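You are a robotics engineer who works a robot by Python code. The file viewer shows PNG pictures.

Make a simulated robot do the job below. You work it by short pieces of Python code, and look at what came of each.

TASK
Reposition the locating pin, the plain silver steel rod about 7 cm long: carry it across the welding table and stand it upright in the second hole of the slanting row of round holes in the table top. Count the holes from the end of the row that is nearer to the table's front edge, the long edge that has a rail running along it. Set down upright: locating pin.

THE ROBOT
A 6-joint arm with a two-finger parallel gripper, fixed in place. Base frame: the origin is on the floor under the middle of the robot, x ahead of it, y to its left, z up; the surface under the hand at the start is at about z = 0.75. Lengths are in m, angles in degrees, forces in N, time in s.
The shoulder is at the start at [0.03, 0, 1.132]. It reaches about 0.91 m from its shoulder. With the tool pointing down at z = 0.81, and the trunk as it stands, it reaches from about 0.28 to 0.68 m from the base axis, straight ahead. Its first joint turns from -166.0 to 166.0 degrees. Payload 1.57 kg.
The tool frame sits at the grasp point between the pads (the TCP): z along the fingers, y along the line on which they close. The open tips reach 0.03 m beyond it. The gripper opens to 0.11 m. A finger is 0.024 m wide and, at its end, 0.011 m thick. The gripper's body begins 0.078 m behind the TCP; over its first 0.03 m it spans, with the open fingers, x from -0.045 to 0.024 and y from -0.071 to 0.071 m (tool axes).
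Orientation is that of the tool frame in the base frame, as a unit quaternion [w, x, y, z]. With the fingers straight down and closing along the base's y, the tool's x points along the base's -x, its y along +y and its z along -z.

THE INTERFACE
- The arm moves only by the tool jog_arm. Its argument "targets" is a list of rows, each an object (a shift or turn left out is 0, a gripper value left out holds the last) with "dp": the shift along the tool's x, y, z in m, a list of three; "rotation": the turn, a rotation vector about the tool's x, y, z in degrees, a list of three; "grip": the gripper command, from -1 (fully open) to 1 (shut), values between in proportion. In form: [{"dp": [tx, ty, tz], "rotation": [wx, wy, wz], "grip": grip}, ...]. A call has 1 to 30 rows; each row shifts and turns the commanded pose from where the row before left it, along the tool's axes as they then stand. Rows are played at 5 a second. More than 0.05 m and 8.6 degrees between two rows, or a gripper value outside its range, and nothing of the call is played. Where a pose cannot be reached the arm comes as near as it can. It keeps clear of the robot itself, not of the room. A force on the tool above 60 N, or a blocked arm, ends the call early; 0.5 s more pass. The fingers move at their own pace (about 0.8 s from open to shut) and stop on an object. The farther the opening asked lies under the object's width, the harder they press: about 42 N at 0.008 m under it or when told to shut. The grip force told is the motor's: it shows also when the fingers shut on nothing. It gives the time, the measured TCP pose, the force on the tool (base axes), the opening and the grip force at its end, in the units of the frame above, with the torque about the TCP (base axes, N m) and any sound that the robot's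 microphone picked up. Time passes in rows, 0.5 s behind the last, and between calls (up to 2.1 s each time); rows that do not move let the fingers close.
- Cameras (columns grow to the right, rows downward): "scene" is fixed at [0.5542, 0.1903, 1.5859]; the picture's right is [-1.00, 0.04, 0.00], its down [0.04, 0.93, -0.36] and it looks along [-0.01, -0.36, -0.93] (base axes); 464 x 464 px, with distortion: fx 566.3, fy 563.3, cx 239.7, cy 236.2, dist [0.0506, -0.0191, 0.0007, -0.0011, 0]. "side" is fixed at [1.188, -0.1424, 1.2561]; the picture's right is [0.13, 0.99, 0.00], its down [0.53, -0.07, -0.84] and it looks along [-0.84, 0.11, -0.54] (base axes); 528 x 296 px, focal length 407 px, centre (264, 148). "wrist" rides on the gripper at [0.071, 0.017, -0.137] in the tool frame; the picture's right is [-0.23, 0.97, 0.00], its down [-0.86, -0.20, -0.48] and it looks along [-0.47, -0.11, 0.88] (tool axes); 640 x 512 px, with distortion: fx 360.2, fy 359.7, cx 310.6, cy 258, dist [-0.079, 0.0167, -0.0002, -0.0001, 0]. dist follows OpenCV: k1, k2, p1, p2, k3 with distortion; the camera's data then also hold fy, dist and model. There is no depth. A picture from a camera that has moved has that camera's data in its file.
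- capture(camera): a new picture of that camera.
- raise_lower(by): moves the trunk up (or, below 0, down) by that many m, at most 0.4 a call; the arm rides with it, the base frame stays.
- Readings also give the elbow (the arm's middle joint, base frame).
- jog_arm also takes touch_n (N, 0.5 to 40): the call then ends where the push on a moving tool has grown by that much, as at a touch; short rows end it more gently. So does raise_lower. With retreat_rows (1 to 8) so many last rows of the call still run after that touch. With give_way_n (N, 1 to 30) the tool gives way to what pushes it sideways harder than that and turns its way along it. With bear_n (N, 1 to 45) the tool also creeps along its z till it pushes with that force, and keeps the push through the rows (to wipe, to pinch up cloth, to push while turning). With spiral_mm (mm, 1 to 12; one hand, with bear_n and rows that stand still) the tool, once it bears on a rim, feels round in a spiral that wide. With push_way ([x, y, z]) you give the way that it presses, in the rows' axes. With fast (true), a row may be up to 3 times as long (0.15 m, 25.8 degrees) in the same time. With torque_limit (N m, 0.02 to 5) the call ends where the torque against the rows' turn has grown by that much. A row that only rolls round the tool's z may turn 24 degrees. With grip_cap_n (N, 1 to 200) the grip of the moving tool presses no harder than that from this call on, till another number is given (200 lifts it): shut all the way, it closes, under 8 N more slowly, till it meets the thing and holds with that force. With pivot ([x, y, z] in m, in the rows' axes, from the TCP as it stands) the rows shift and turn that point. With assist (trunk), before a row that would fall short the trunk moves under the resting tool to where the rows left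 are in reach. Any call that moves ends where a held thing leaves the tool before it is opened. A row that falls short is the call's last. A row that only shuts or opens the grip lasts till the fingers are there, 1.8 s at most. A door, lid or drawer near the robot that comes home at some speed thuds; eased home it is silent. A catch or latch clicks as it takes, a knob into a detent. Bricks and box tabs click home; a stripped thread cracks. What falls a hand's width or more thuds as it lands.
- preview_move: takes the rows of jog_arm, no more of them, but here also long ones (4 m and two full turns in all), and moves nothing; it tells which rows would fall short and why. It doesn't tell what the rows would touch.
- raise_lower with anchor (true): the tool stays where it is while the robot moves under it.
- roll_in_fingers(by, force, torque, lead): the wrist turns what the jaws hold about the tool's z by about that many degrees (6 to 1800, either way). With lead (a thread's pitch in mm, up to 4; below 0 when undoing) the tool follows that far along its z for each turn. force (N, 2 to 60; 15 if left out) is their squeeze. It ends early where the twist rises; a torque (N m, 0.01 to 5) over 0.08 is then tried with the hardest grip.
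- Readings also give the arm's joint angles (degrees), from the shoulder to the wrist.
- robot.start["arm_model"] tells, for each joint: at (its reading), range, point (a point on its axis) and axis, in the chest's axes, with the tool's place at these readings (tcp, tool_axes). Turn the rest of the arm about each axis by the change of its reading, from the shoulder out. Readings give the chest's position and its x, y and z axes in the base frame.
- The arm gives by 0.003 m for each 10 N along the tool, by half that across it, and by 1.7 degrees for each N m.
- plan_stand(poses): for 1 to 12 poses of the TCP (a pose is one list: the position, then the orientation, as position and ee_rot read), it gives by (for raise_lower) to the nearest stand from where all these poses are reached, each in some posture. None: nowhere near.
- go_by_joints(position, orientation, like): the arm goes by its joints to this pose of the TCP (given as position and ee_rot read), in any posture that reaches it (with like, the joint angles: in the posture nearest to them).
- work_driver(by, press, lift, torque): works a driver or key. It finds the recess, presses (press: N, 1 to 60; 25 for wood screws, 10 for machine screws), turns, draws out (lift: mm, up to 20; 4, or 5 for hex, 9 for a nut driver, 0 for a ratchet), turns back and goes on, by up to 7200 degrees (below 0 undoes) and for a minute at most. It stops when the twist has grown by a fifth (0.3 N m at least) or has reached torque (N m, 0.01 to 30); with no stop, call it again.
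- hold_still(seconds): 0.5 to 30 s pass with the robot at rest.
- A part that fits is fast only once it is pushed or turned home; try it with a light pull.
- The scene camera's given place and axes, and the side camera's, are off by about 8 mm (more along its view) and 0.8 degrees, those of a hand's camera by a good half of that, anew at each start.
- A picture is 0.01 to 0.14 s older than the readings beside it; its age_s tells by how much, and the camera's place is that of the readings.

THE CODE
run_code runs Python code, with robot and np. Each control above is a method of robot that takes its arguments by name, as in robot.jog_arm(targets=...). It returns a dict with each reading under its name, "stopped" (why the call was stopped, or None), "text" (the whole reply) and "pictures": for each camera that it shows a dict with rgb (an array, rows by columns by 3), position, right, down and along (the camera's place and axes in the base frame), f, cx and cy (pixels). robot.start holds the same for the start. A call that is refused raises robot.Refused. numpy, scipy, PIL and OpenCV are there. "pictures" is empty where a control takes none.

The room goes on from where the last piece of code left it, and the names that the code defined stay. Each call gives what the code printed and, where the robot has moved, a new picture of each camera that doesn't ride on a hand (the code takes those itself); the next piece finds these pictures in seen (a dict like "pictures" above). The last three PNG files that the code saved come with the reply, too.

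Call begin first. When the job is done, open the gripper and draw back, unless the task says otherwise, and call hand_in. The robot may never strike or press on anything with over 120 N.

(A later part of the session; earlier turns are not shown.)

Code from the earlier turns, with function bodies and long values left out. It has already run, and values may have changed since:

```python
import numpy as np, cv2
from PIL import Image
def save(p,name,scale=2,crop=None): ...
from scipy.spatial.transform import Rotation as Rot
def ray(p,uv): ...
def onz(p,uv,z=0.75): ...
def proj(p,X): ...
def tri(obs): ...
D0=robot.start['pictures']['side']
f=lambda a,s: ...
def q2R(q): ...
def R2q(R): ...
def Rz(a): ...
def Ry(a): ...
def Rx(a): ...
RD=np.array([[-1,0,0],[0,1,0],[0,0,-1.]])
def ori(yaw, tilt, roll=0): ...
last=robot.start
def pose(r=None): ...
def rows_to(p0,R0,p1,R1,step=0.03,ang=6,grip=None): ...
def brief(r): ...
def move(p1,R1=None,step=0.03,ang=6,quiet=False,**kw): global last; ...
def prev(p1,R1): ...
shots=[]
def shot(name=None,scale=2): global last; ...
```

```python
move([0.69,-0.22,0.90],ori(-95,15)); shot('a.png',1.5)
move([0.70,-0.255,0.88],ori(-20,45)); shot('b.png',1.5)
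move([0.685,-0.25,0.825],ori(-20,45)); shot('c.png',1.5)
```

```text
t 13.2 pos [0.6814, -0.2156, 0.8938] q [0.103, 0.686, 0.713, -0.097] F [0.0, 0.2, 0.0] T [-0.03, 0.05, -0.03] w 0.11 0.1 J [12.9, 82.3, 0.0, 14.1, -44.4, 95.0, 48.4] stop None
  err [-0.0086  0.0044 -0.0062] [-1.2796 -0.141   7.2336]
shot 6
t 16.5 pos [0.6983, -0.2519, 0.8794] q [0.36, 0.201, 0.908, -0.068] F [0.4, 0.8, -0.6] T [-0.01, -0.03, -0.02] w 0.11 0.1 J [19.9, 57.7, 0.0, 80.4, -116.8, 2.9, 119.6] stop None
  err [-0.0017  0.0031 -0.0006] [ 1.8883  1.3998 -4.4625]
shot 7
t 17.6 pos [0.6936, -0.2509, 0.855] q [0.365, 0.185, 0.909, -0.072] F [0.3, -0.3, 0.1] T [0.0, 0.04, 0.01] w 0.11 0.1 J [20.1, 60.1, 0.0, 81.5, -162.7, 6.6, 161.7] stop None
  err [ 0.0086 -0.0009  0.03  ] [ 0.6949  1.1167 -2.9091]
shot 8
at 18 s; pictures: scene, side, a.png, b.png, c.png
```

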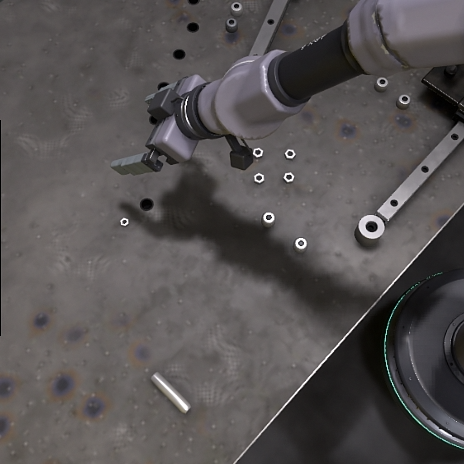

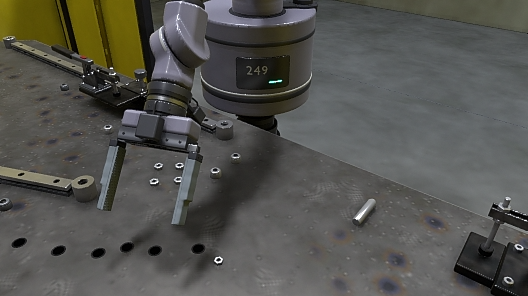

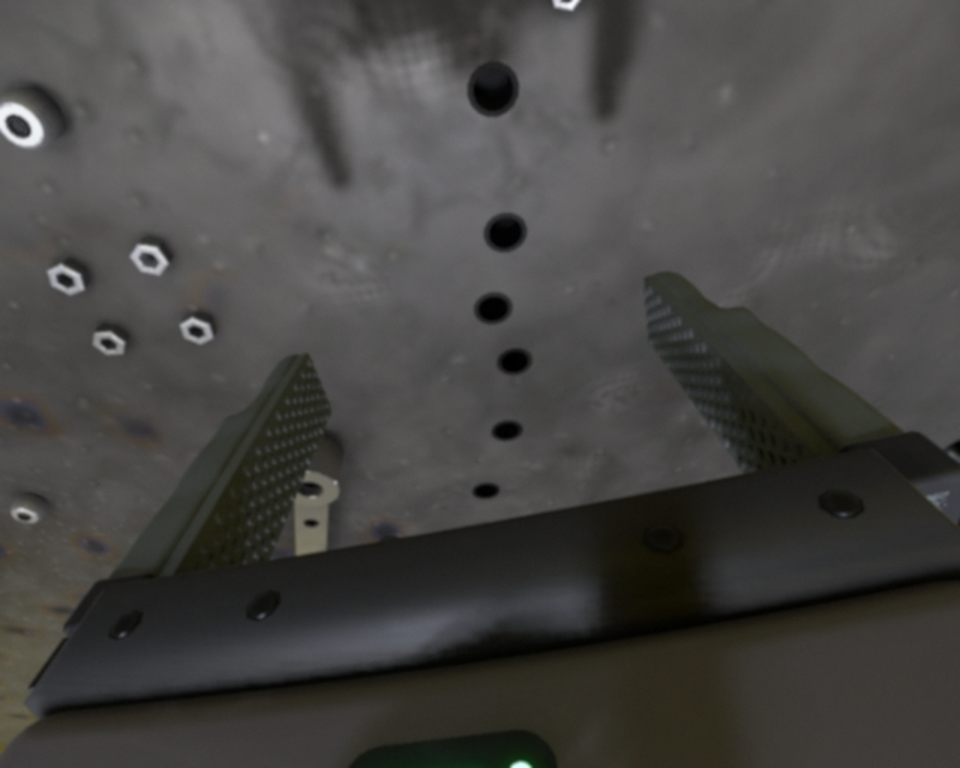

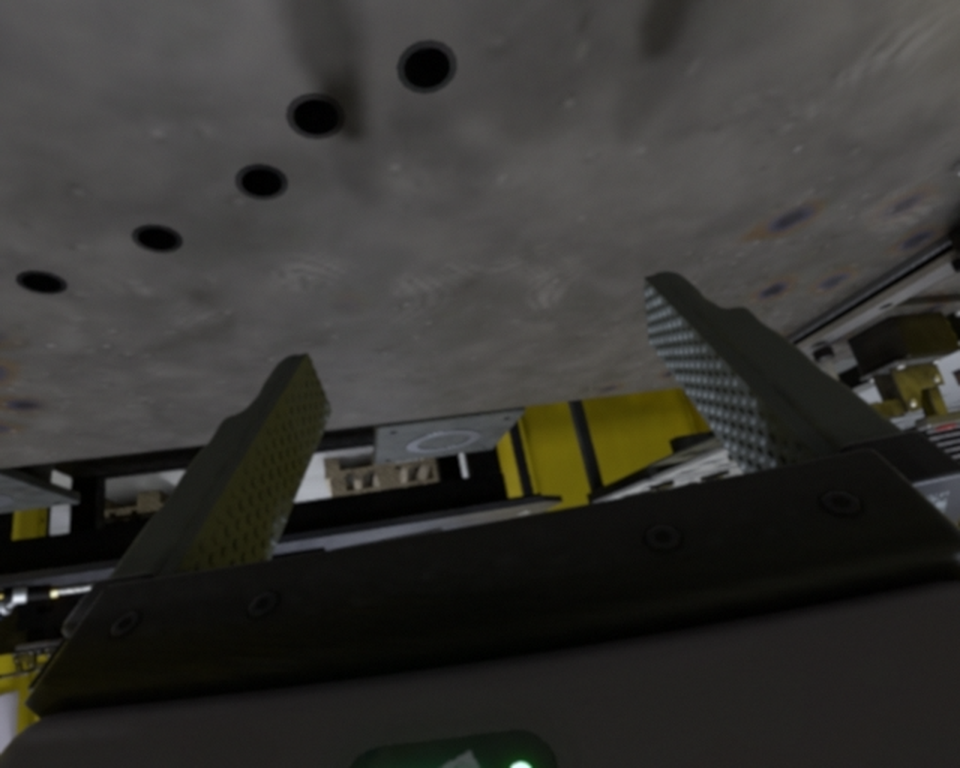

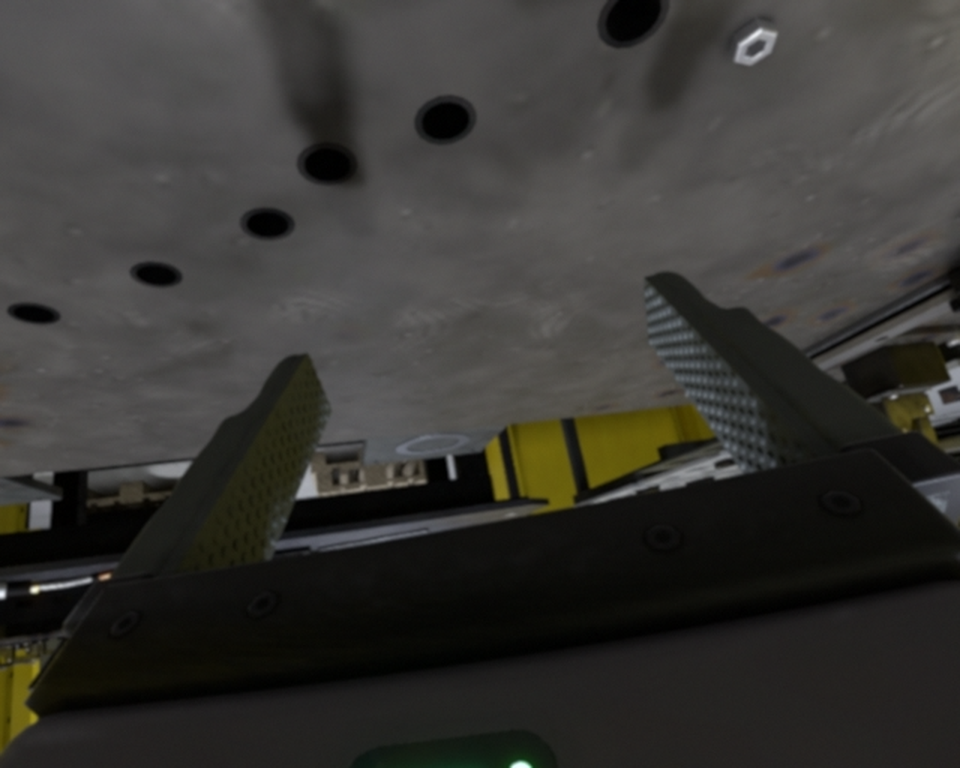

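```python
print(last['text'])
from scipy.optimize import least_squares
AM=robot.start['arm_model'];idx=[0,1,3,4,5,6]
at=np.array(AM['at'])[idx];PT=np.array(AM['point'])[idx];AX=np.array(AM['axis'])[idx];AX/=np.linalg.norm(AX,axis=1)[:,None]
RG=np.array(AM['range'])[idx]
T0R=Rot.from_matrix(np.array(AM['tool_axes']).T).as_matrix();T0p=np.array(AM['tcp'])
def fk(q,cz=1.132,pts=False):
    R=np.eye(3);t=np.zeros(3);P=[];Ax=[]
    for i in range(6):
        P.append(R@PT[i]+t+[0,0,cz]);Ax.append(R@AX[i])
        Ri=Rot.from_rotvec(AX[i]*np.radians(q[i]-at[i])).as_matrix()
        t=t+R@(PT[i]-Ri@PT[i]);R=R@Ri
    p=R@T0p+t+[0,0,cz]
    return (p,R@T0R,np.array(P),np.array(Ax)) if pts else (p,R@T0R)
def jac(q,cz=1.132):
    p,R,P,Ax=fk(q,cz,True)
    return np.vstack([np.cross(Ax,p-P).T,0.3*Ax.T])
def ik(p,R,q0,cz=1.132):
    q=np.array(q0,float)
    for it in range(100):
        pp,RR=fk(q,cz);e=np.r_[p-pp,0.3*Rot.from_matrix(R@RR.T).as_rotvec()]
        if np.linalg.norm(e)<1e-5:break
        J=jac(q,cz);d=J.T@np.linalg.solve(J@J.T+1e-5*np.eye(6),e)
        d=np.degrees(d);m=np.abs(d).max()
        q+=d*min(1,15/m)
    return q,np.linalg.norm(e)
def curq(): return np.array(last['joint angles'])[idx]
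print(fk(curq(),last['chest position'][2]),pose())
def allik(p,R,cz=1.132,n=14):
    rng=np.random.default_rng(0);out=[]
    for k in range(n):
        q0=np.array([-np.degrees(np.arctan2(p[1],p[0])),60,70,rng.uniform(-160,160),rng.uniform(-120,120),rng.uniform(-160,160)])
        q,e=ik(p,R,q0,cz)
        q=(q+180)%360-180
        if e<1e-4 and (q>=RG[:,0]).all() and (q<=RG[:,1]).all() and not any(np.abs(q-o).max()<1 for o in out): out.append(q)
    return out
for yaw in [-80,-65,-50,-35,-20,-5,10,25,40]:
    for q in allik(np.array([0.69,-0.25,0.81]),ori(yaw,45)):
        print('place',yaw,q.round(0),np.linalg.svd(jac(q))[1][-1].round(3))
for yaw,roll in [(-46,180),(-46,0),(134,180),(134,0)]:
    for q in allik(np.array([0.63,0.13,0.78]),ori(yaw,45,roll)):
        print('pick',yaw,roll,q.round(0),np.linalg.svd(jac(q))[1][-1].round(3))
```

```text
t: 17.6
position: [0.6936, -0.2509, 0.855]
ee_rot: [0.365, 0.185, 0.909, -0.072]
force: [0.3, -0.3, 0.1]
torque: [0.0, 0.04, 0.01]
gripper_width: 0.11
grip_force: 0.1
joint angles: [20.1, 60.1, 0.0, 81.5, -162.7, 6.6, 161.7]
elbow: [0.329, -0.1088, 1.2553]
out of reach, approached as far as the arm can: row 1 (row 1: joint 4 at its end (1 is at the shoulder); short by 0.003 m and 1.0 degrees)
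joints allow a turn about the tool's z of: [10.0, -330.0]
trunk travel left (down, up): [-0.11, 0.48]
chest position: [0.0001, -0.0006, 1.1153]
chest axes: [[1.0, 0.0, -0.0001], [0.0, 1.0, 0.0], [0.0001, 0.0, 1.0]]
(array([ 0.6935, -0.2509,  0.8539]), array([[-0.6631,  0.3904,  0.6387],
       [ 0.2839,  0.9207, -0.2679],
       [-0.6926,  0.0037, -0.7213]])) (array([ 0.6936, -0.2509,  0.855 ]), array([[-0.6647,  0.3893,  0.6376],
       [ 0.2841,  0.9211, -0.2662],
       [-0.691 ,  0.0042, -0.7229]]))
place -80 [  7.  87.  34. -72.  67.  84.] 0.034
place -80 [  7.  87.  34. 145. -67. -59.] 0.036
place -65 [  9.  77.  58. 123. -45. -59.] 0.057
place -65 [  9.  77.  58. -80.  45.  98.] 0.056
place -50 [ 12.  71.  70.  98. -30. -54.] 0.043
place -50 [ 12.  71.  70. -97.  30. 111.] 0.043
place -35 [ 16.  69.  77.  60. -19. -36.] 0.031
place -35 [  16.   69.   77. -129.   19.  135.] 0.031
place -20 [ 21.  68.  79.   0. -14.   6.] 0.034
place -5 [ 26.  69.  77. -55. -19.  49.] 0.032
place -5 [  26.   69.   77.  115.   19. -141.] 0.032
place 10 [  30.   72.   69.   79.   31. -125.] 0.045
place 10 [ 30.  72.  69. -85. -31.  71.] 0.045
place 25 [  33.   77.   56.   54.   47. -121.] 0.057
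place 25 [  33.   77.   56. -101.  -47.   84.] 0.056
place 40 [  34.   89.   29.   33.   70. -121.] 0.029
place 40 [  34.   89.   29. -109.  -70.   98.] 0.028
pick -46 180 [-28.  73.  74. 122. -53. 147.] 0.073
pick -46 180 [-28.  73.  74. -86.  53. -62.] 0.072
pick -46 0 [-28.  73.  74. 122. -53. -33.] 0.073
pick -46 0 [-28.  73.  74. -86.  53. 118.] 0.072
at 18 s; pictures: none, as the robot has not moved
```

```python
H0=np.array([[0.7085,-0.1712,.75],[0.7046,-0.2413,.75],[0.6918,-0.2877,.75],[0.6983,-0.3312,.75],[0.686,-0.3966,.75],[0.6597,-0.4657,.75],[0.635,-0.525,.75],[0.633,-0.588,.75]])
def detect(p):
    g=cv2.cvtColor(p['rgb'],cv2.COLOR_RGB2GRAY).astype(np.float32)
    G=cv2.resize(g,None,fx=4,fy=4,interpolation=cv2.INTER_CUBIC)
    out=[]
    m=(cv2.GaussianBlur(g,(0,0),0.8)<22).astype(np.uint8)
    n,lab,st,cen=cv2.connectedComponentsWithStats(m)
    for i in range(1,n):
        x,y,w_,h_,a=st[i]
        if a<25 or a>1500 or x<8 or y<8 or x+w_>632 or a/(w_*h_)<0.55: continue
        pad=9
        x0,y0=max(x-pad,0),max(y-pad,0)
        sub=G[y0*4:(y+h_+pad)*4,x0*4:(x+w_+pad)*4]
        border=np.r_[sub[0],sub[-1],sub[:,0],sub[:,-1]]
        bg=np.median(border)
        if bg<50 or np.percentile(border,3)<0.65*bg: continue
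        res=[]
        for fr in (0.28,0.75):
            mm=(sub<bg*fr+ (1-fr)*sub.min()).astype(np.uint8)
            cs,_=cv2.findContours(mm,cv2.RETR_EXTERNAL,cv2.CHAIN_APPROX_NONE)
            c=max(cs,key=cv2.contourArea)[:,0].astype(float)
            c=(c+.5)/4-.5+[x0,y0]
            res.append(c)
        out.append(res)
    return out
dets=[detect(p) for p in shots]
def cen_on_plane(p,c,z=0.75):
    P=np.array([onz(p,u,z) for u in c[::3]])[:,:2]
    A=np.c_[2*P,np.ones(len(P))];s=np.linalg.lstsq(A,(P**2).sum(1),rcond=None)[0]
    r=np.sqrt(s[2]+s[0]**2+s[1]**2)
    return s[:2],r,np.std(np.linalg.norm(P-s[:2],axis=1))
obs=[]
for si,(p,ds) in enumerate(zip(shots,dets)):
    for ci,co in ds:
        c,r,sd=cen_on_plane(p,ci);c2,r2,sd2=cen_on_plane(p,co)
        d=np.linalg.norm(H0[:,:2]-c,axis=1);k=d.argmin()
        if d[k]<0.025 and sd<0.0008:
            obs.append((si,k,proj(p,[c[0],c[1],.75])[0]));print(si,k,c,round(r*2000,1),round(sd*1000,2),(c2-c).round(4),round(r2*2000,1))
for p in shots:
    Rc=np.stack([p['right'],p['down'],p['along']],1)
    print(p['tR'].T@(p['position']-p['tp']),Rot.from_matrix(p['tR'].T@Rc).as_rotvec(degrees=True))
```

```text
0 0 [ 0.709  -0.1718] 16.1 0.21 [-0.0001 -0.0001] 21.9
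0 2 [ 0.6916 -0.288 ] 15.5 0.21 [-0.0003  0.0001] 21.4
0 1 [ 0.7049 -0.2415] 16.0 0.17 [-0.0004 -0.0002] 22.1
0 3 [ 0.699  -0.3317] 16.3 0.24 [-0.0001  0.0001] 22.4
0 4 [ 0.6859 -0.3967] 16.9 0.15 [ 0.0001 -0.    ] 22.4
1 1 [ 0.7052 -0.2449] 16.4 0.25 [-0.0003  0.0001] 22.3
1 2 [ 0.6922 -0.2916] 16.0 0.38 [-0.0004  0.0003] 21.8
1 3 [ 0.6995 -0.3352] 16.5 0.29 [-0.0002  0.0001] 22.3
1 4 [ 0.6865 -0.4004] 17.0 0.18 [ 0.     -0.0002] 22.4
1 5 [ 0.6606 -0.4706] 17.2 0.18 [0.0001 0.0001] 23.0
1 6 [ 0.6361 -0.5307] 16.5 0.27 [ 0.0001 -0.    ] 22.5
1 7 [ 0.6352 -0.594 ] 14.8 0.32 [0.     0.0001] 21.7
2 0 [ 0.7096 -0.1752] 16.6 0.25 [-0.0002 -0.    ] 22.3
2 2 [ 0.6924 -0.2918] 16.0 0.27 [-0.0004  0.0002] 21.8
2 1 [ 0.7055 -0.245 ] 16.2 0.21 [-0.0004  0.0001] 22.0
2 6 [ 0.6357 -0.5308] 17.4 0.22 [-0.0001  0.0001] 22.7
2 5 [ 0.6603 -0.4709] 17.8 0.13 [0.     0.0002] 23.2
2 3 [ 0.6996 -0.3356] 16.5 0.31 [-0.0001 -0.    ] 22.4
2 4 [ 0.6865 -0.4009] 17.3 0.16 [ 0.0001 -0.0001] 22.6
2 7 [ 0.6346 -0.5937] 15.9 0.25 [-0.0002  0.0003] 22.0
3 1 [ 0.7067 -0.2435] 17.0 0.16 [-0.0003  0.0001] 22.5
3 2 [ 0.6933 -0.2901] 17.0 0.19 [-0.0003  0.0002] 22.6
3 3 [ 0.7006 -0.3341] 17.5 0.24 [-0.     -0.0001] 22.7
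3 6 [ 0.6369 -0.5299] 17.5 0.19 [-0.      0.0004] 22.9
3 7 [ 0.636  -0.5928] 16.0 0.22 [-0.0001  0.0004] 22.4
4 5 [ 0.6577 -0.4674] 18.7 0.23 [-0.0001  0.0002] 23.1
4 4 [ 0.684  -0.3974] 18.1 0.14 [-0.0001 -0.0002] 23.1
4 3 [ 0.6972 -0.3318] 17.2 0.5 [-0.0003 -0.0002] 22.6
4 2 [ 0.6898 -0.288 ] 16.7 0.19 [-0.0004 -0.0001] 22.3
4 1 [ 0.7029 -0.2413] 16.7 0.17 [-0.0004 -0.0003] 22.4
4 0 [ 0.707  -0.1712] 17.0 0.21 [-0.0003 -0.0002] 22.4
5 0 [ 0.7106 -0.1787] 17.4 0.24 [-0.0001  0.0003] 22.9
5 1 [ 0.7067 -0.2491] 17.1 0.12 [-0.0001  0.0001] 22.7
5 2 [ 0.6932 -0.296 ] 16.9 0.12 [-0.      0.0001] 22.7
5 3 [ 0.7006 -0.3401] 17.4 0.18 [0. 0.] 22.9
5 4 [ 0.6877 -0.406 ] 16.9 0.26 [0.0001 0.0001] 22.6
5 5 [ 0.6614 -0.4768] 16.8 0.42 [0.0001 0.0002] 24.0
6 1 [ 0.7059 -0.2487] 17.1 0.16 [0.     0.0002] 22.6
6 2 [ 0.6925 -0.2953] 16.9 0.1 [0. 0.] 22.5
6 3 [ 0.6998 -0.3389] 17.2 0.16 [ 0.0001 -0.0001] 22.6
6 4 [ 0.6867 -0.404 ] 16.9 0.26 [0.0003 0.0001] 22.2
6 5 [ 0.6605 -0.4739] 17.0 0.35 [0.0001 0.0002] 23.4
7 1 [ 0.7032 -0.2453] 17.4 0.08 [-0.0001  0.0001] 23.0
7 3 [ 0.6973 -0.3367] 17.9 0.25 [-0.     -0.0001] 23.1
7 4 [ 0.6843 -0.4028] 18.0 0.16 [0.0001 0.    ] 23.1
7 5 [ 0.6579 -0.4741] 18.8 0.26 [0.0002 0.0002] 24.1
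8 1 [ 0.7044 -0.2451] 17.5 0.08 [-0.0001  0.    ] 23.2
8 3 [ 0.6987 -0.3364] 17.9 0.24 [-0.0001 -0.0001] 23.2
8 4 [ 0.6859 -0.4028] 17.7 0.16 [-0.      0.0001] 23.0
8 5 [ 0.6599 -0.4742] 18.5 0.28 [0.0001 0.0002] 24.3
[ 0.0718  0.0185 -0.1364] [-20.3355 -25.7054 100.6494]
[ 0.0734  0.0179 -0.138 ] [-20.3122 -25.6291 100.6718]
[ 0.0718  0.0167 -0.1371] [-20.4256 -25.6984 100.7205]
[ 0.072   0.0183 -0.1359] [-20.5242 -25.7614 100.773 ]
[ 0.071   0.0186 -0.1342] [-20.4007 -25.7788 100.6804]
[ 0.0722  0.0174 -0.1372] [-20.4464 -25.6543 100.7703]
[ 0.0727  0.0169 -0.1366] [-20.2491 -25.4112 100.6876]
[ 0.0732  0.0179 -0.1378] [-20.3539 -25.8252 100.7125]
[ 0.0731  0.0185 -0.1361] [-20.5378 -25.8282 100.6005]
at 18 s; pictures: none, as the robot has not moved
```

```python
def corr(p,x,usetcp=False):
    Rc=np.stack([p['right'],p['down'],p['along']],1);pos=np.array(p['position'])
    if usetcp: Rc=p['tR']@RCm;pos=p['tp']+p['tR']@PCm
    R2=Rc@Rot.from_rotvec(x[:3],degrees=True).as_matrix()
    q=dict(p);q['position']=pos+Rc@x[3:6];q['right'],q['down'],q['along']=R2.T
    return q
PCm=np.mean([p['tR'].T@(p['position']-p['tp']) for p in shots],0)
RCm=Rot.from_matrix([p['tR'].T@np.stack([p['right'],p['down'],p['along']],1) for p in shots]).mean().as_matrix()
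obs=[]
for si,(p,ds) in enumerate(zip(shots,dets)):
    for ci,co in ds:
        c,r,sd=cen_on_plane(p,co)
        d=np.linalg.norm(H0[:,:2]-c,axis=1);k=d.argmin()
        if d[k]<0.025 and sd<0.0008: obs.append((si,k,proj(p,[c[0],c[1],.75])[0]))
def resid(x,usetcp):
    H=np.c_[x[7:23].reshape(8,2),np.full(8,x[6])]
    C=[corr(p,x,usetcp) for p in shots]
    return np.concatenate([proj(C[s],H[k])[0]-uv for s,k,uv in obs]+[x[3:6]/0.004*0.3])
for ut in (True,False):
    sol=least_squares(resid,np.r_[np.zeros(6),.75,H0[:,:2].ravel()],args=(ut,),x_scale='jac')
    x=sol.x;rr=sol.fun[:-3].reshape(-1,2)
    cov=np.linalg.inv(sol.jac.T@sol.jac)*rr.var()
    print(ut,'rms',rr.std(),x[:7],x[7:].reshape(8,2)[:3],'sd',np.sqrt(np.diag(cov))[:11])
    for s in range(len(shots)): print('  ',s,np.mean([r for r,o in zip(rr,obs) if o[0]==s],0))
XC=x.copy()
```

```text
True rms 0.4421111918257806 [ 0.1536 -0.2474  0.1676 -0.0039 -0.0013  0.0016  0.7489] [[ 0.7054 -0.1784]
 [ 0.7013 -0.2482]
 [ 0.688  -0.2943]] sd [0.0445 0.0477 0.0439 0.0003 0.0005 0.0002 0.0006 0.0003 0.0003 0.0002
 0.0002]
   0 [-0.174   0.2969]
   1 [-0.3112 -0.6065]
   2 [0.4492 0.2232]
   3 [-0.7528  0.3654]
   4 [-0.059  -0.4048]
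   5 [0.1617 0.2208]
   6 [-0.1327 -0.0127]
   7 [-0.1023  0.2274]
   8 [ 0.7387 -0.0988]
False rms 0.66234863679244 [ 0.1136  0.0391  0.5192 -0.0053 -0.0024  0.0029  0.7484] [[ 0.7059 -0.1784]
 [ 0.7013 -0.2475]
 [ 0.688  -0.2931]] sd [0.066  0.071  0.0659 0.0005 0.0008 0.0004 0.0009 0.0004 0.0004 0.0003
 0.0003]
   0 [-0.0526  0.4516]
   1 [-0.5831 -0.459 ]
   2 [ 1.0144 -0.2762]
   3 [-0.9048  0.4089]
   4 [-0.5091 -0.1087]
   5 [ 0.2558 -0.7277]
   6 [-0.2268  1.0122]
   7 [1.2418 0.2901]
   8 [-0.3869 -0.1711]
at 18 s; pictures: none, as the robot has not moved
```

```python
def simpath(p1,R1,n=12):
    p0,R0=pose();q=curq().astype(float);cz=last['chest position'][2]
    rv=Rot.from_matrix(R0.T@R1).as_rotvec()
    for s in np.linspace(0,1,n+1)[1:]:
        q,e=ik(p0+s*(np.array(p1)-p0),R0@Rot.from_rotvec(rv*s).as_matrix(),q,cz);print(q.round(0),round(e,4),end=' | ')
    print()
simpath([0.69,-0.23,0.87],ori(-57,45),6)
r=prev([0.69,-0.23,0.87],ori(-57,45))
if 'every row' in r['text']:
    move([0.69,-0.23,0.87],ori(-57,45),ang=3)
    last=robot.hold_still(seconds=0.7);brief(last);shot('a.png',1.5)
    move([0.69,-0.23,0.82],ori(-57,45),step=0.015)
    last=robot.hold_still(seconds=0.7);brief(last);shot('b.png',1.5)
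```

```text
[  18.   60.   82. -126.   10.  129.] 0.0 | [  16.   60.   81. -109.   15.  115.] 0.0 | [ 14.  60.  80. -99.  21. 108.] 0.0 | [ 12.  61.  78. -92.  27. 103.] 0.0 | [ 10.  62.  75. -86.  33. 100.] 0.0 | [  9.  63.  72. -82.  39.  97.] 0.0 | 
every row is in reach
t 20.5 pos [0.6888, -0.2299, 0.8698] q [0.335, 0.44, 0.813, -0.18] F [0.0, -0.1, 0.4] T [-0.04, 0.05, -0.02] w 0.11 0.1 J [8.7, 62.9, 0.0, 71.9, -81.8, 38.8, 96.8] stop None
  err [-0.0012  0.0001 -0.0002] [0.2985 0.0495 0.2053]
t 21.2 pos [0.6889, -0.23, 0.8701] q [0.336, 0.439, 0.814, -0.18] F [-0.2, -0.1, -0.8] T [0.02, 0.01, -0.02] w 0.11 0.2 J [8.7, 62.9, 0.0, 71.9, -81.9, 38.8, 96.9] stop None
shot 9
t 22.3 pos [0.6905, -0.2308, 0.8204] q [0.337, 0.442, 0.81, -0.184] F [0.3, 0.3, -0.4] T [0.01, -0.02, 0.04] w 0.11 0.1 J [8.5, 69.5, 0.0, 68.3, -86.6, 38.5, 103.1] stop None
  err [ 0.0005 -0.0008  0.0004] [-0.1606 -0.092  -0.2448]
t 23.0 pos [0.6905, -0.2307, 0.8206] q [0.337, 0.442, 0.81, -0.184] F [-0.4, -0.4, 0.0] T [0.04, -0.02, 0.01] w 0.11 0.0 J [8.6, 69.5, 0.0, 68.4, -86.7, 38.4, 103.2] stop None
shot 10
at 23 s; pictures: scene, side, a.png, b.png
```

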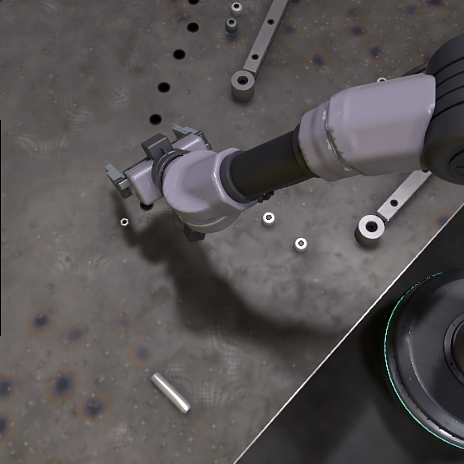

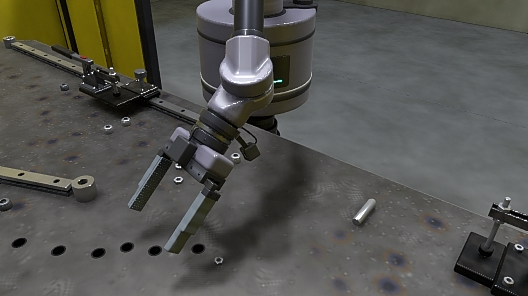

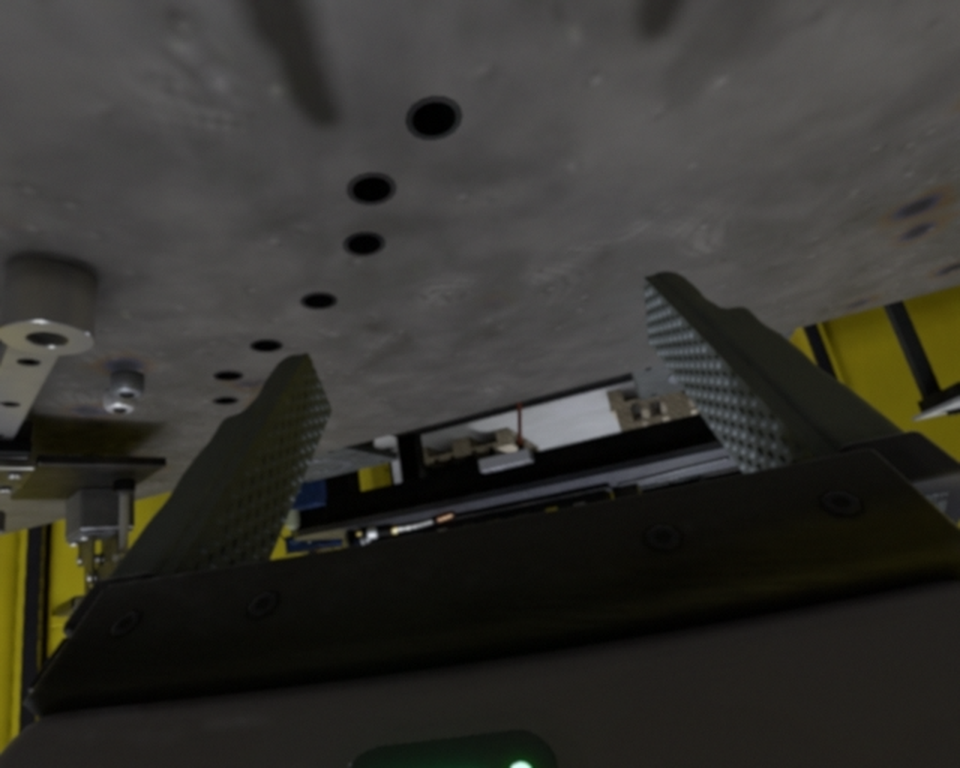

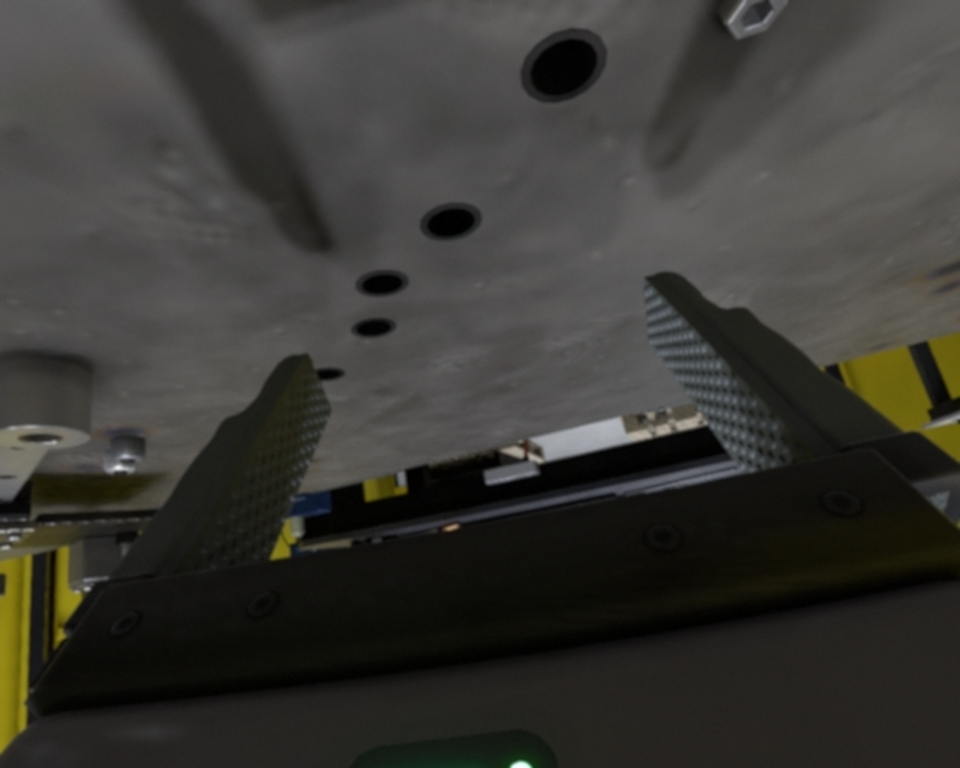

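```python
move([0.67,-0.2,0.92],ori(-57,45))
simpath([0.65,-0.05,0.92],ori(-52,45,-90),4)
move([0.65,-0.05,0.92],ori(-52,45,-90),ang=5)
simpath([0.63,0.12,0.88],ori(-46,45,-180),4)
move([0.63,0.12,0.88],ori(-46,45,-180),ang=5)
last=robot.hold_still(seconds=0.7);shot('a.png',2)
```

```text
t 24.3 pos [0.6713, -0.1983, 0.9193] q [0.338, 0.441, 0.811, -0.183] F [-1.0, -0.3, -0.1] T [0.01, 0.0, 0.0] w 0.11 0.1 J [5.6, 54.8, 0.0, 80.7, -82.9, 41.3, 99.4] stop None
  err [ 0.0013  0.0017 -0.0007] [-0.1356 -0.1761 -0.0417]
[  2.  53.  84. -86.  43.  81.] 0.0 | [ -2.  52.  87. -87.  44.  61.] 0.0 | [ -6.  51.  88. -86.  46.  40.] 0.0 | [ -9.  51.  89. -85.  47.  17.] 0.0 | 
t 28.4 pos [0.6483, -0.0499, 0.9206] q [0.123, -0.302, 0.874, -0.36] F [0.2, -0.5, -1.0] T [0.01, -0.02, 0.0] w 0.11 0.1 J [-9.3, 51.5, 0.0, 89.1, -85.1, 46.8, 18.1] stop None
  err [-0.0017  0.0001  0.0006] [0.1304 0.2792 0.0662]
[-14.  53.  89. -86.  49.  -2.] 0.0 | [-19.  55.  88. -86.  51. -23.] 0.0 | [-23.  57.  86. -85.  53. -45.] 0.0 | [-27.  59.  83. -82.  55. -69.] 0.0 | 
t 32.7 pos [0.6302, 0.1194, 0.8799] q [0.152, 0.85, -0.36, 0.354] F [-0.5, -0.5, -0.1] T [-0.01, 0.01, 0.02] w 0.11 0.0 J [-26.8, 59.1, 0.0, 82.5, -82.6, 54.9, -69.1] stop None
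  err [ 0.0002 -0.0006 -0.0001] [-0.3602 -0.0677  0.0082]
shot 11
at 33 s; pictures: scene, side, a.png
```

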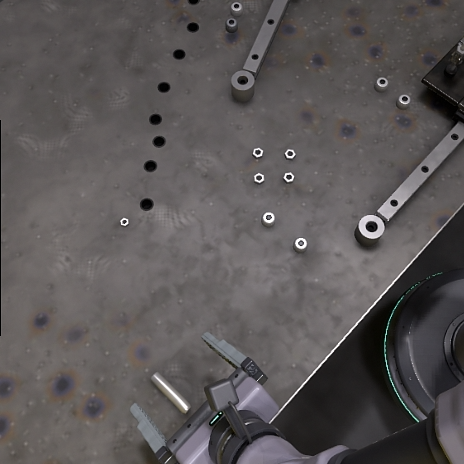

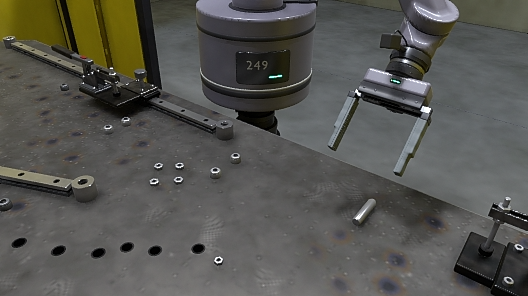

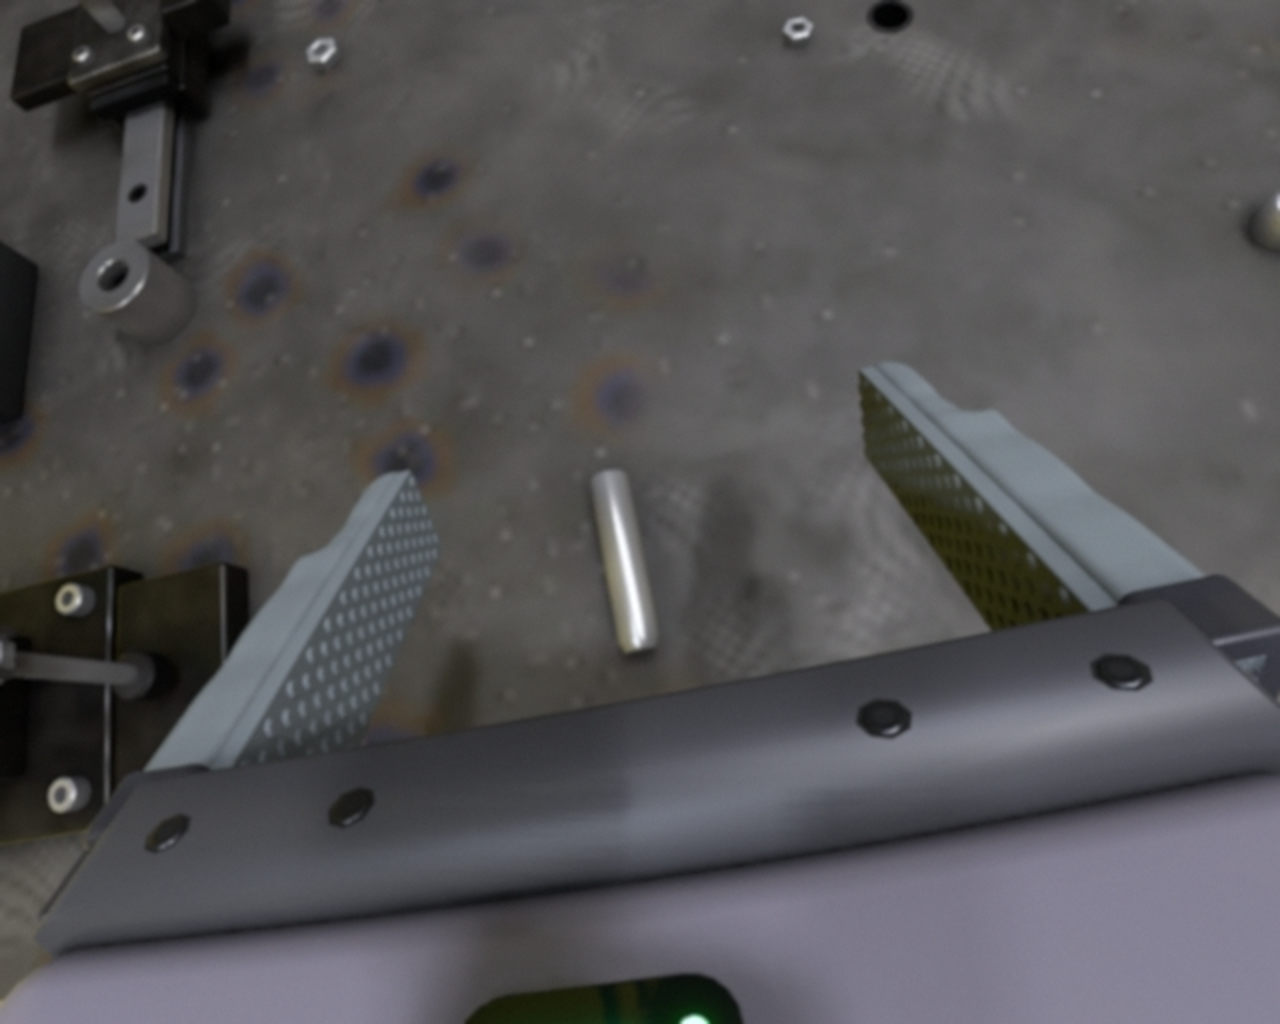

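```python
move([0.645,0.125,0.815],ori(-46,45,-180),step=0.015)
last=robot.hold_still(seconds=0.7);p=shot('a.png',2)
save(p,'b.png',6,(250,170,400,350))
save(shots[11],'c.png',7,(260,215,370,345))
```

```text
t 34.7 pos [0.6458, 0.1255, 0.8153] q [0.149, 0.85, -0.363, 0.352] F [-0.3, -0.1, -0.3] T [0.03, 0.02, -0.01] w 0.11 0.1 J [-26.6, 69.5, 0.0, 73.3, -83.1, 53.9, -67.2] stop None
  err [0.0008 0.0005 0.0003] [ 0.1358 -0.0483 -0.1973]
shot 12
at 36 s; pictures: scene, side, a.png, b.png, c.png
```

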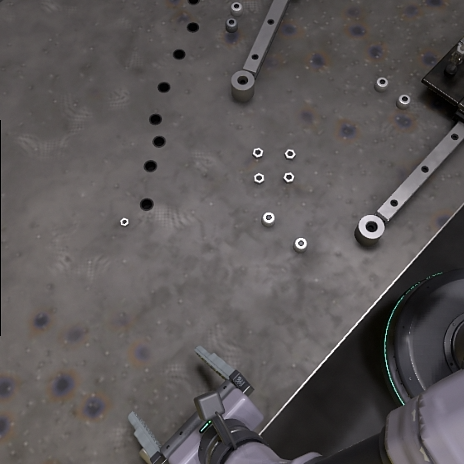

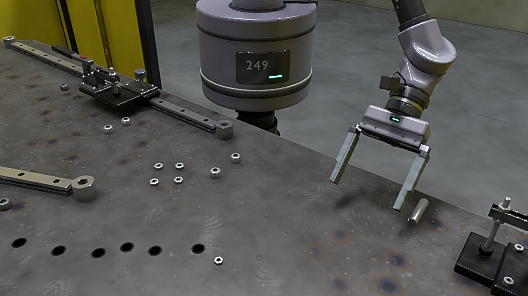

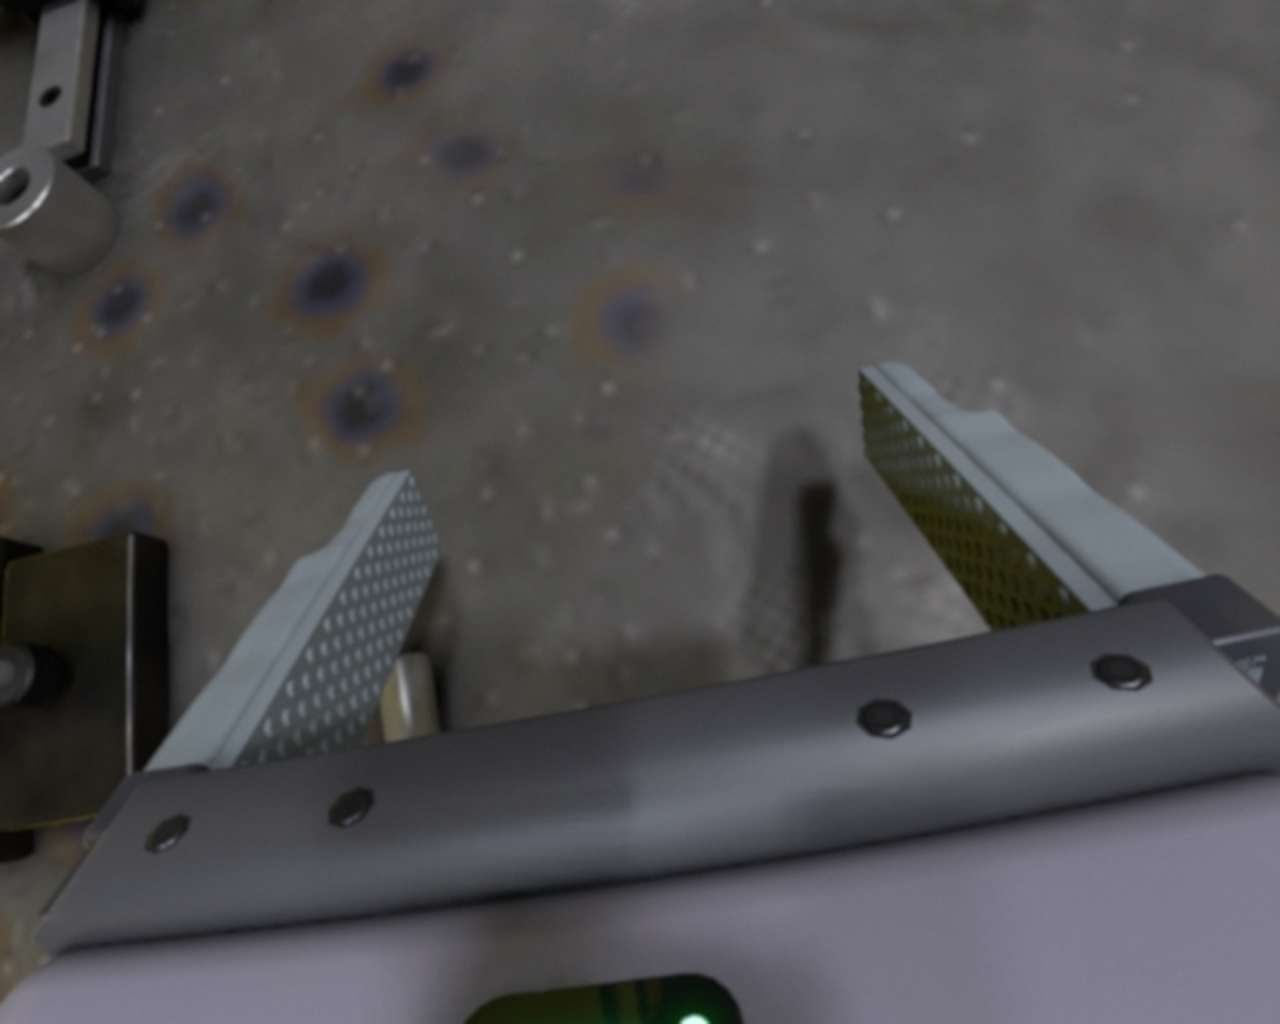

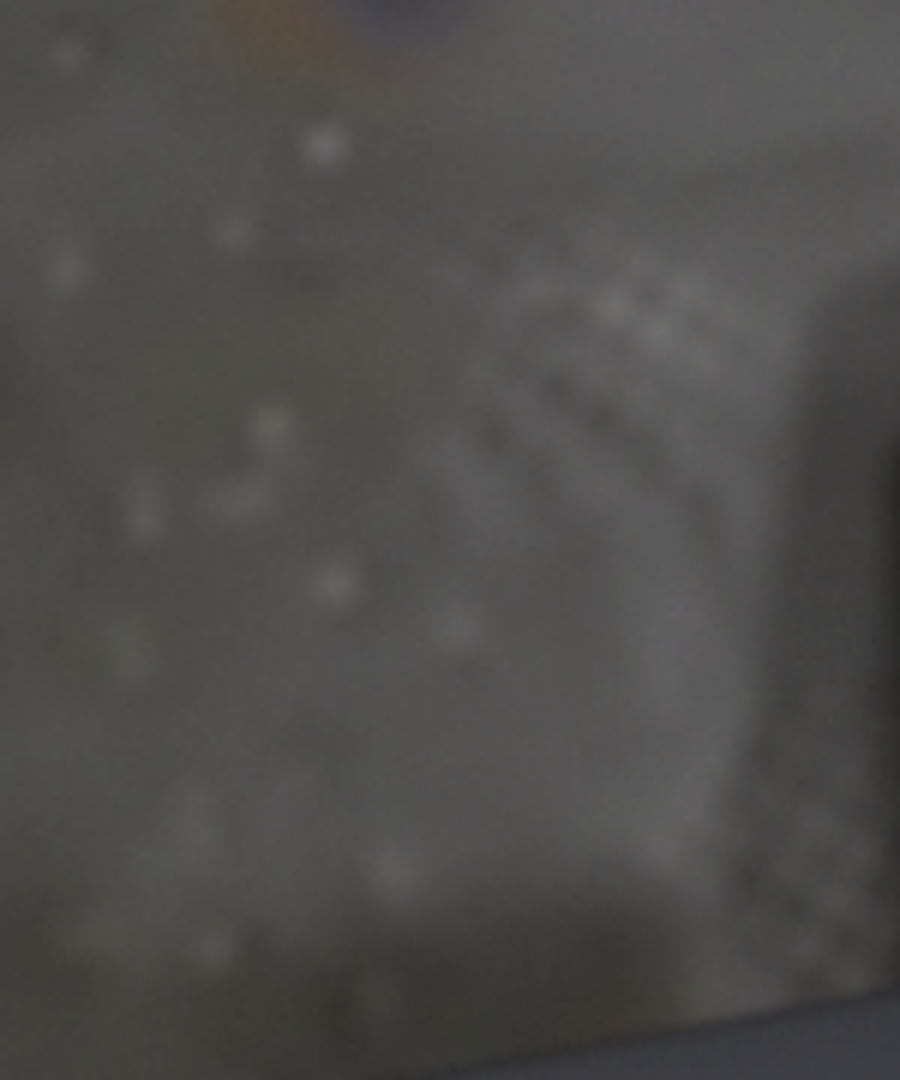

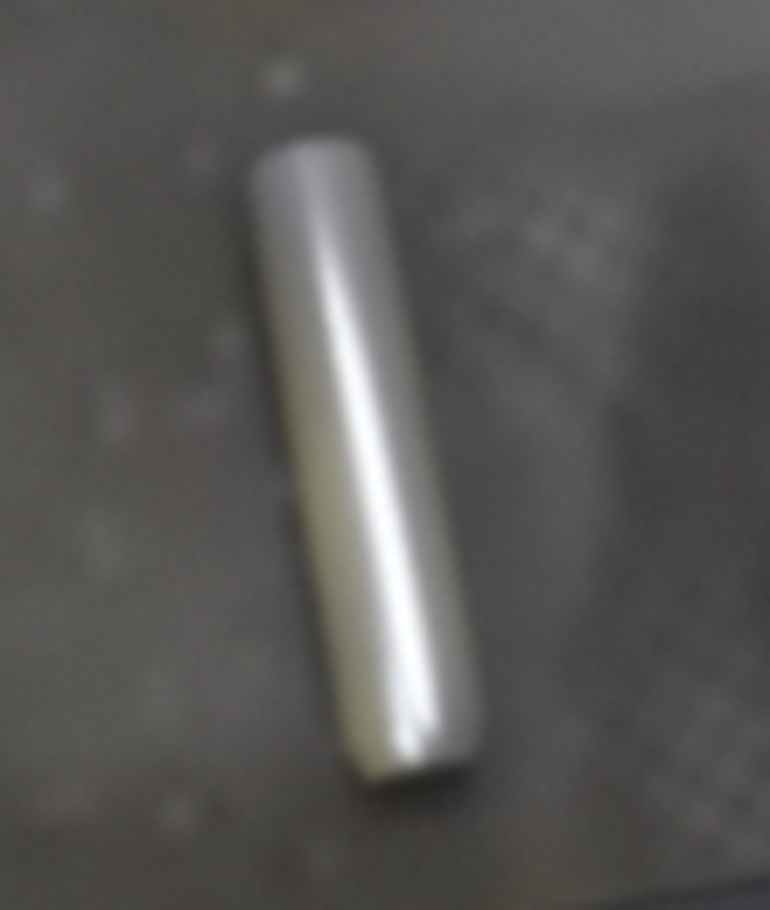

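```python
print(last['text'])
a=seen['side']
b=robot.capture(camera='side')['pictures']['side']
last=robot.hold_still(seconds=1.0);print(last['text'])
c=robot.capture(camera='side')['pictures']['side']
cr=(330,150,500,280)
im=np.hstack([np.array(Image.fromarray(k['rgb']).crop(cr)) for k in (a,b,c)]);save(im,'b.png',3)
shot('a.png',1.5)
```

```text
t: 35.5
position: [0.6458, 0.1255, 0.8156]
ee_rot: [0.148, 0.85, -0.363, 0.352]
force: [-0.5, 0.9, -0.6]
mean force: [-0.03, -0.39, -0.24]
torque: [-0.02, 0.05, -0.02]
gripper_width: 0.11
grip_force: 0.1
joint angles: [-26.5, 69.4, 0.0, 73.5, -83.2, 53.7, -67.0]
elbow: [0.3295, 0.1491, 1.2183]
trunk travel left (down, up): [-0.125, 0.465]
chest position: [0.0003, 0.0012, 1.1307]
chest axes: [[1.0, 0.0, 0.0], [0.0, 1.0, 0.0], [0.0, 0.0, 1.0]]
t: 36.5
position: [0.6458, 0.1255, 0.8156]
ee_rot: [0.148, 0.85, -0.363, 0.352]
force: [0.3, -0.6, 0.2]
mean force: [0.15, 0.05, -0.19]
torque: [0.03, 0.0, -0.01]
gripper_width: 0.11
grip_force: 0.1
joint angles: [-26.5, 69.4, 0.0, 73.5, -83.2, 53.7, -67.0]
elbow: [0.3295, 0.1491, 1.2183]
trunk travel left (down, up): [-0.125, 0.465]
chest position: [0.0003, 0.0012, 1.1307]
chest axes: [[1.0, 0.0, 0.0], [0.0, 1.0, 0.0], [0.0, 0.0, 1.0]]
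shot 13
at 36 s; pictures: scene, side, b.png, a.png
```

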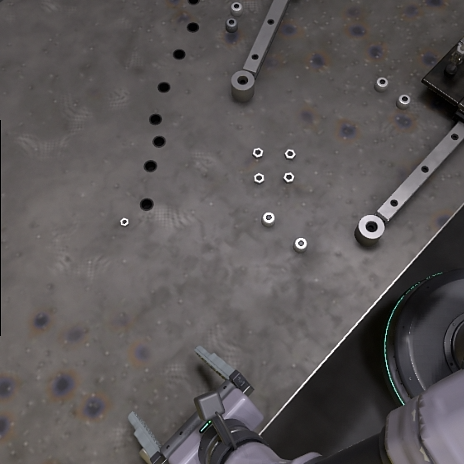

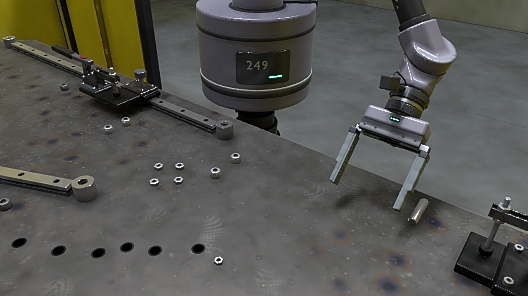

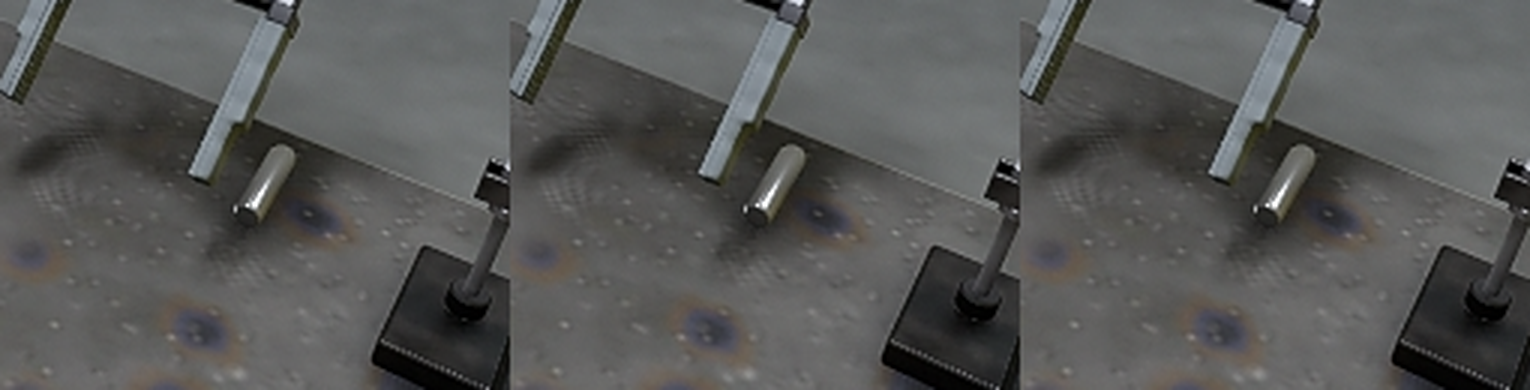

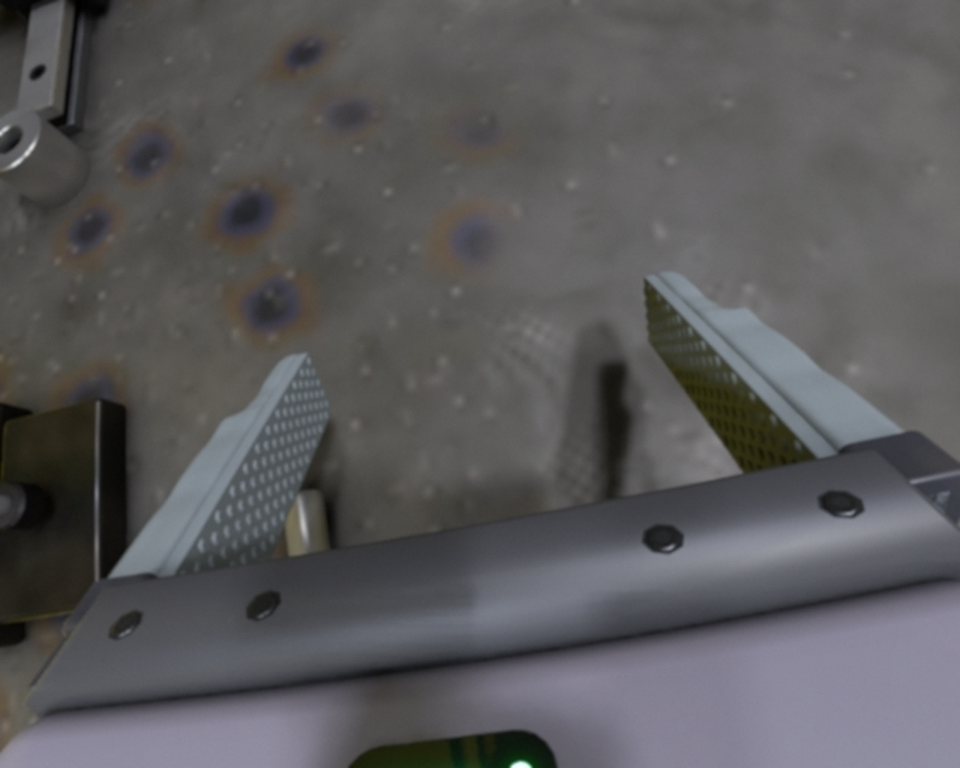

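```python
for uv in [(412,221),(424,203)]: print(onz(D0,uv,.757))
for uv in [(356,221),(372,202)]: print('old',onz(D0,uv,.757))
print('clamp plate',[onz(D0,uv,.765) for uv in [(472,232),(455,267)]],'clamp arm',tri([(D0,(507,199)),(shots[11],(0,328))]))
move([0.645,0.125,0.87],ori(-46,45,-180),step=0.02)
last=robot.jog_arm(targets=[{'grip':0.0}])
move([0.635,0.205,0.865],ori(-42,45,-180),step=0.02)
last=robot.hold_still(seconds=0.7);p=shot('a.png',2)
```

```text
[0.687  0.1878 0.757 ]
[0.6432 0.2314 0.757 ]
old [0.6742 0.089  0.757 ]
old [0.6279 0.1354 0.757 ]
clamp plate [array([0.7338, 0.2716, 0.765 ]), array([0.8011, 0.2038, 0.765 ])] clamp arm (array([0.7723, 0.2615, 0.8622]), [np.float64(0.013196405569551466), np.float64(0.013196405569551341)])
t 37.6 pos [0.6441, 0.1244, 0.8692] q [0.15, 0.85, -0.359, 0.354] F [0.0, 0.3, -0.4] T [-0.03, 0.03, 0.01] w 0.11 0.0 J [-26.6, 62.3, 0.0, 77.5, -81.4, 55.4, -71.3] stop None
  err [-0.0009 -0.0006 -0.0008] [-0.2059 -0.1333  0.1865]
t 39.8 pos [0.6351, 0.2044, 0.8659] q [0.14, 0.863, -0.332, 0.355] F [0.0, -0.2, -0.4] T [0.01, -0.01, 0.02] w 0.0546 0.1 J [-33.7, 65.8, 0.0, 69.7, -77.2, 60.1, -77.1] stop None
  err [ 0.0001 -0.0006  0.0009] [-0.1516  0.3378 -0.2243]
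shot 14
at 40 s; pictures: scene, side, a.png
```

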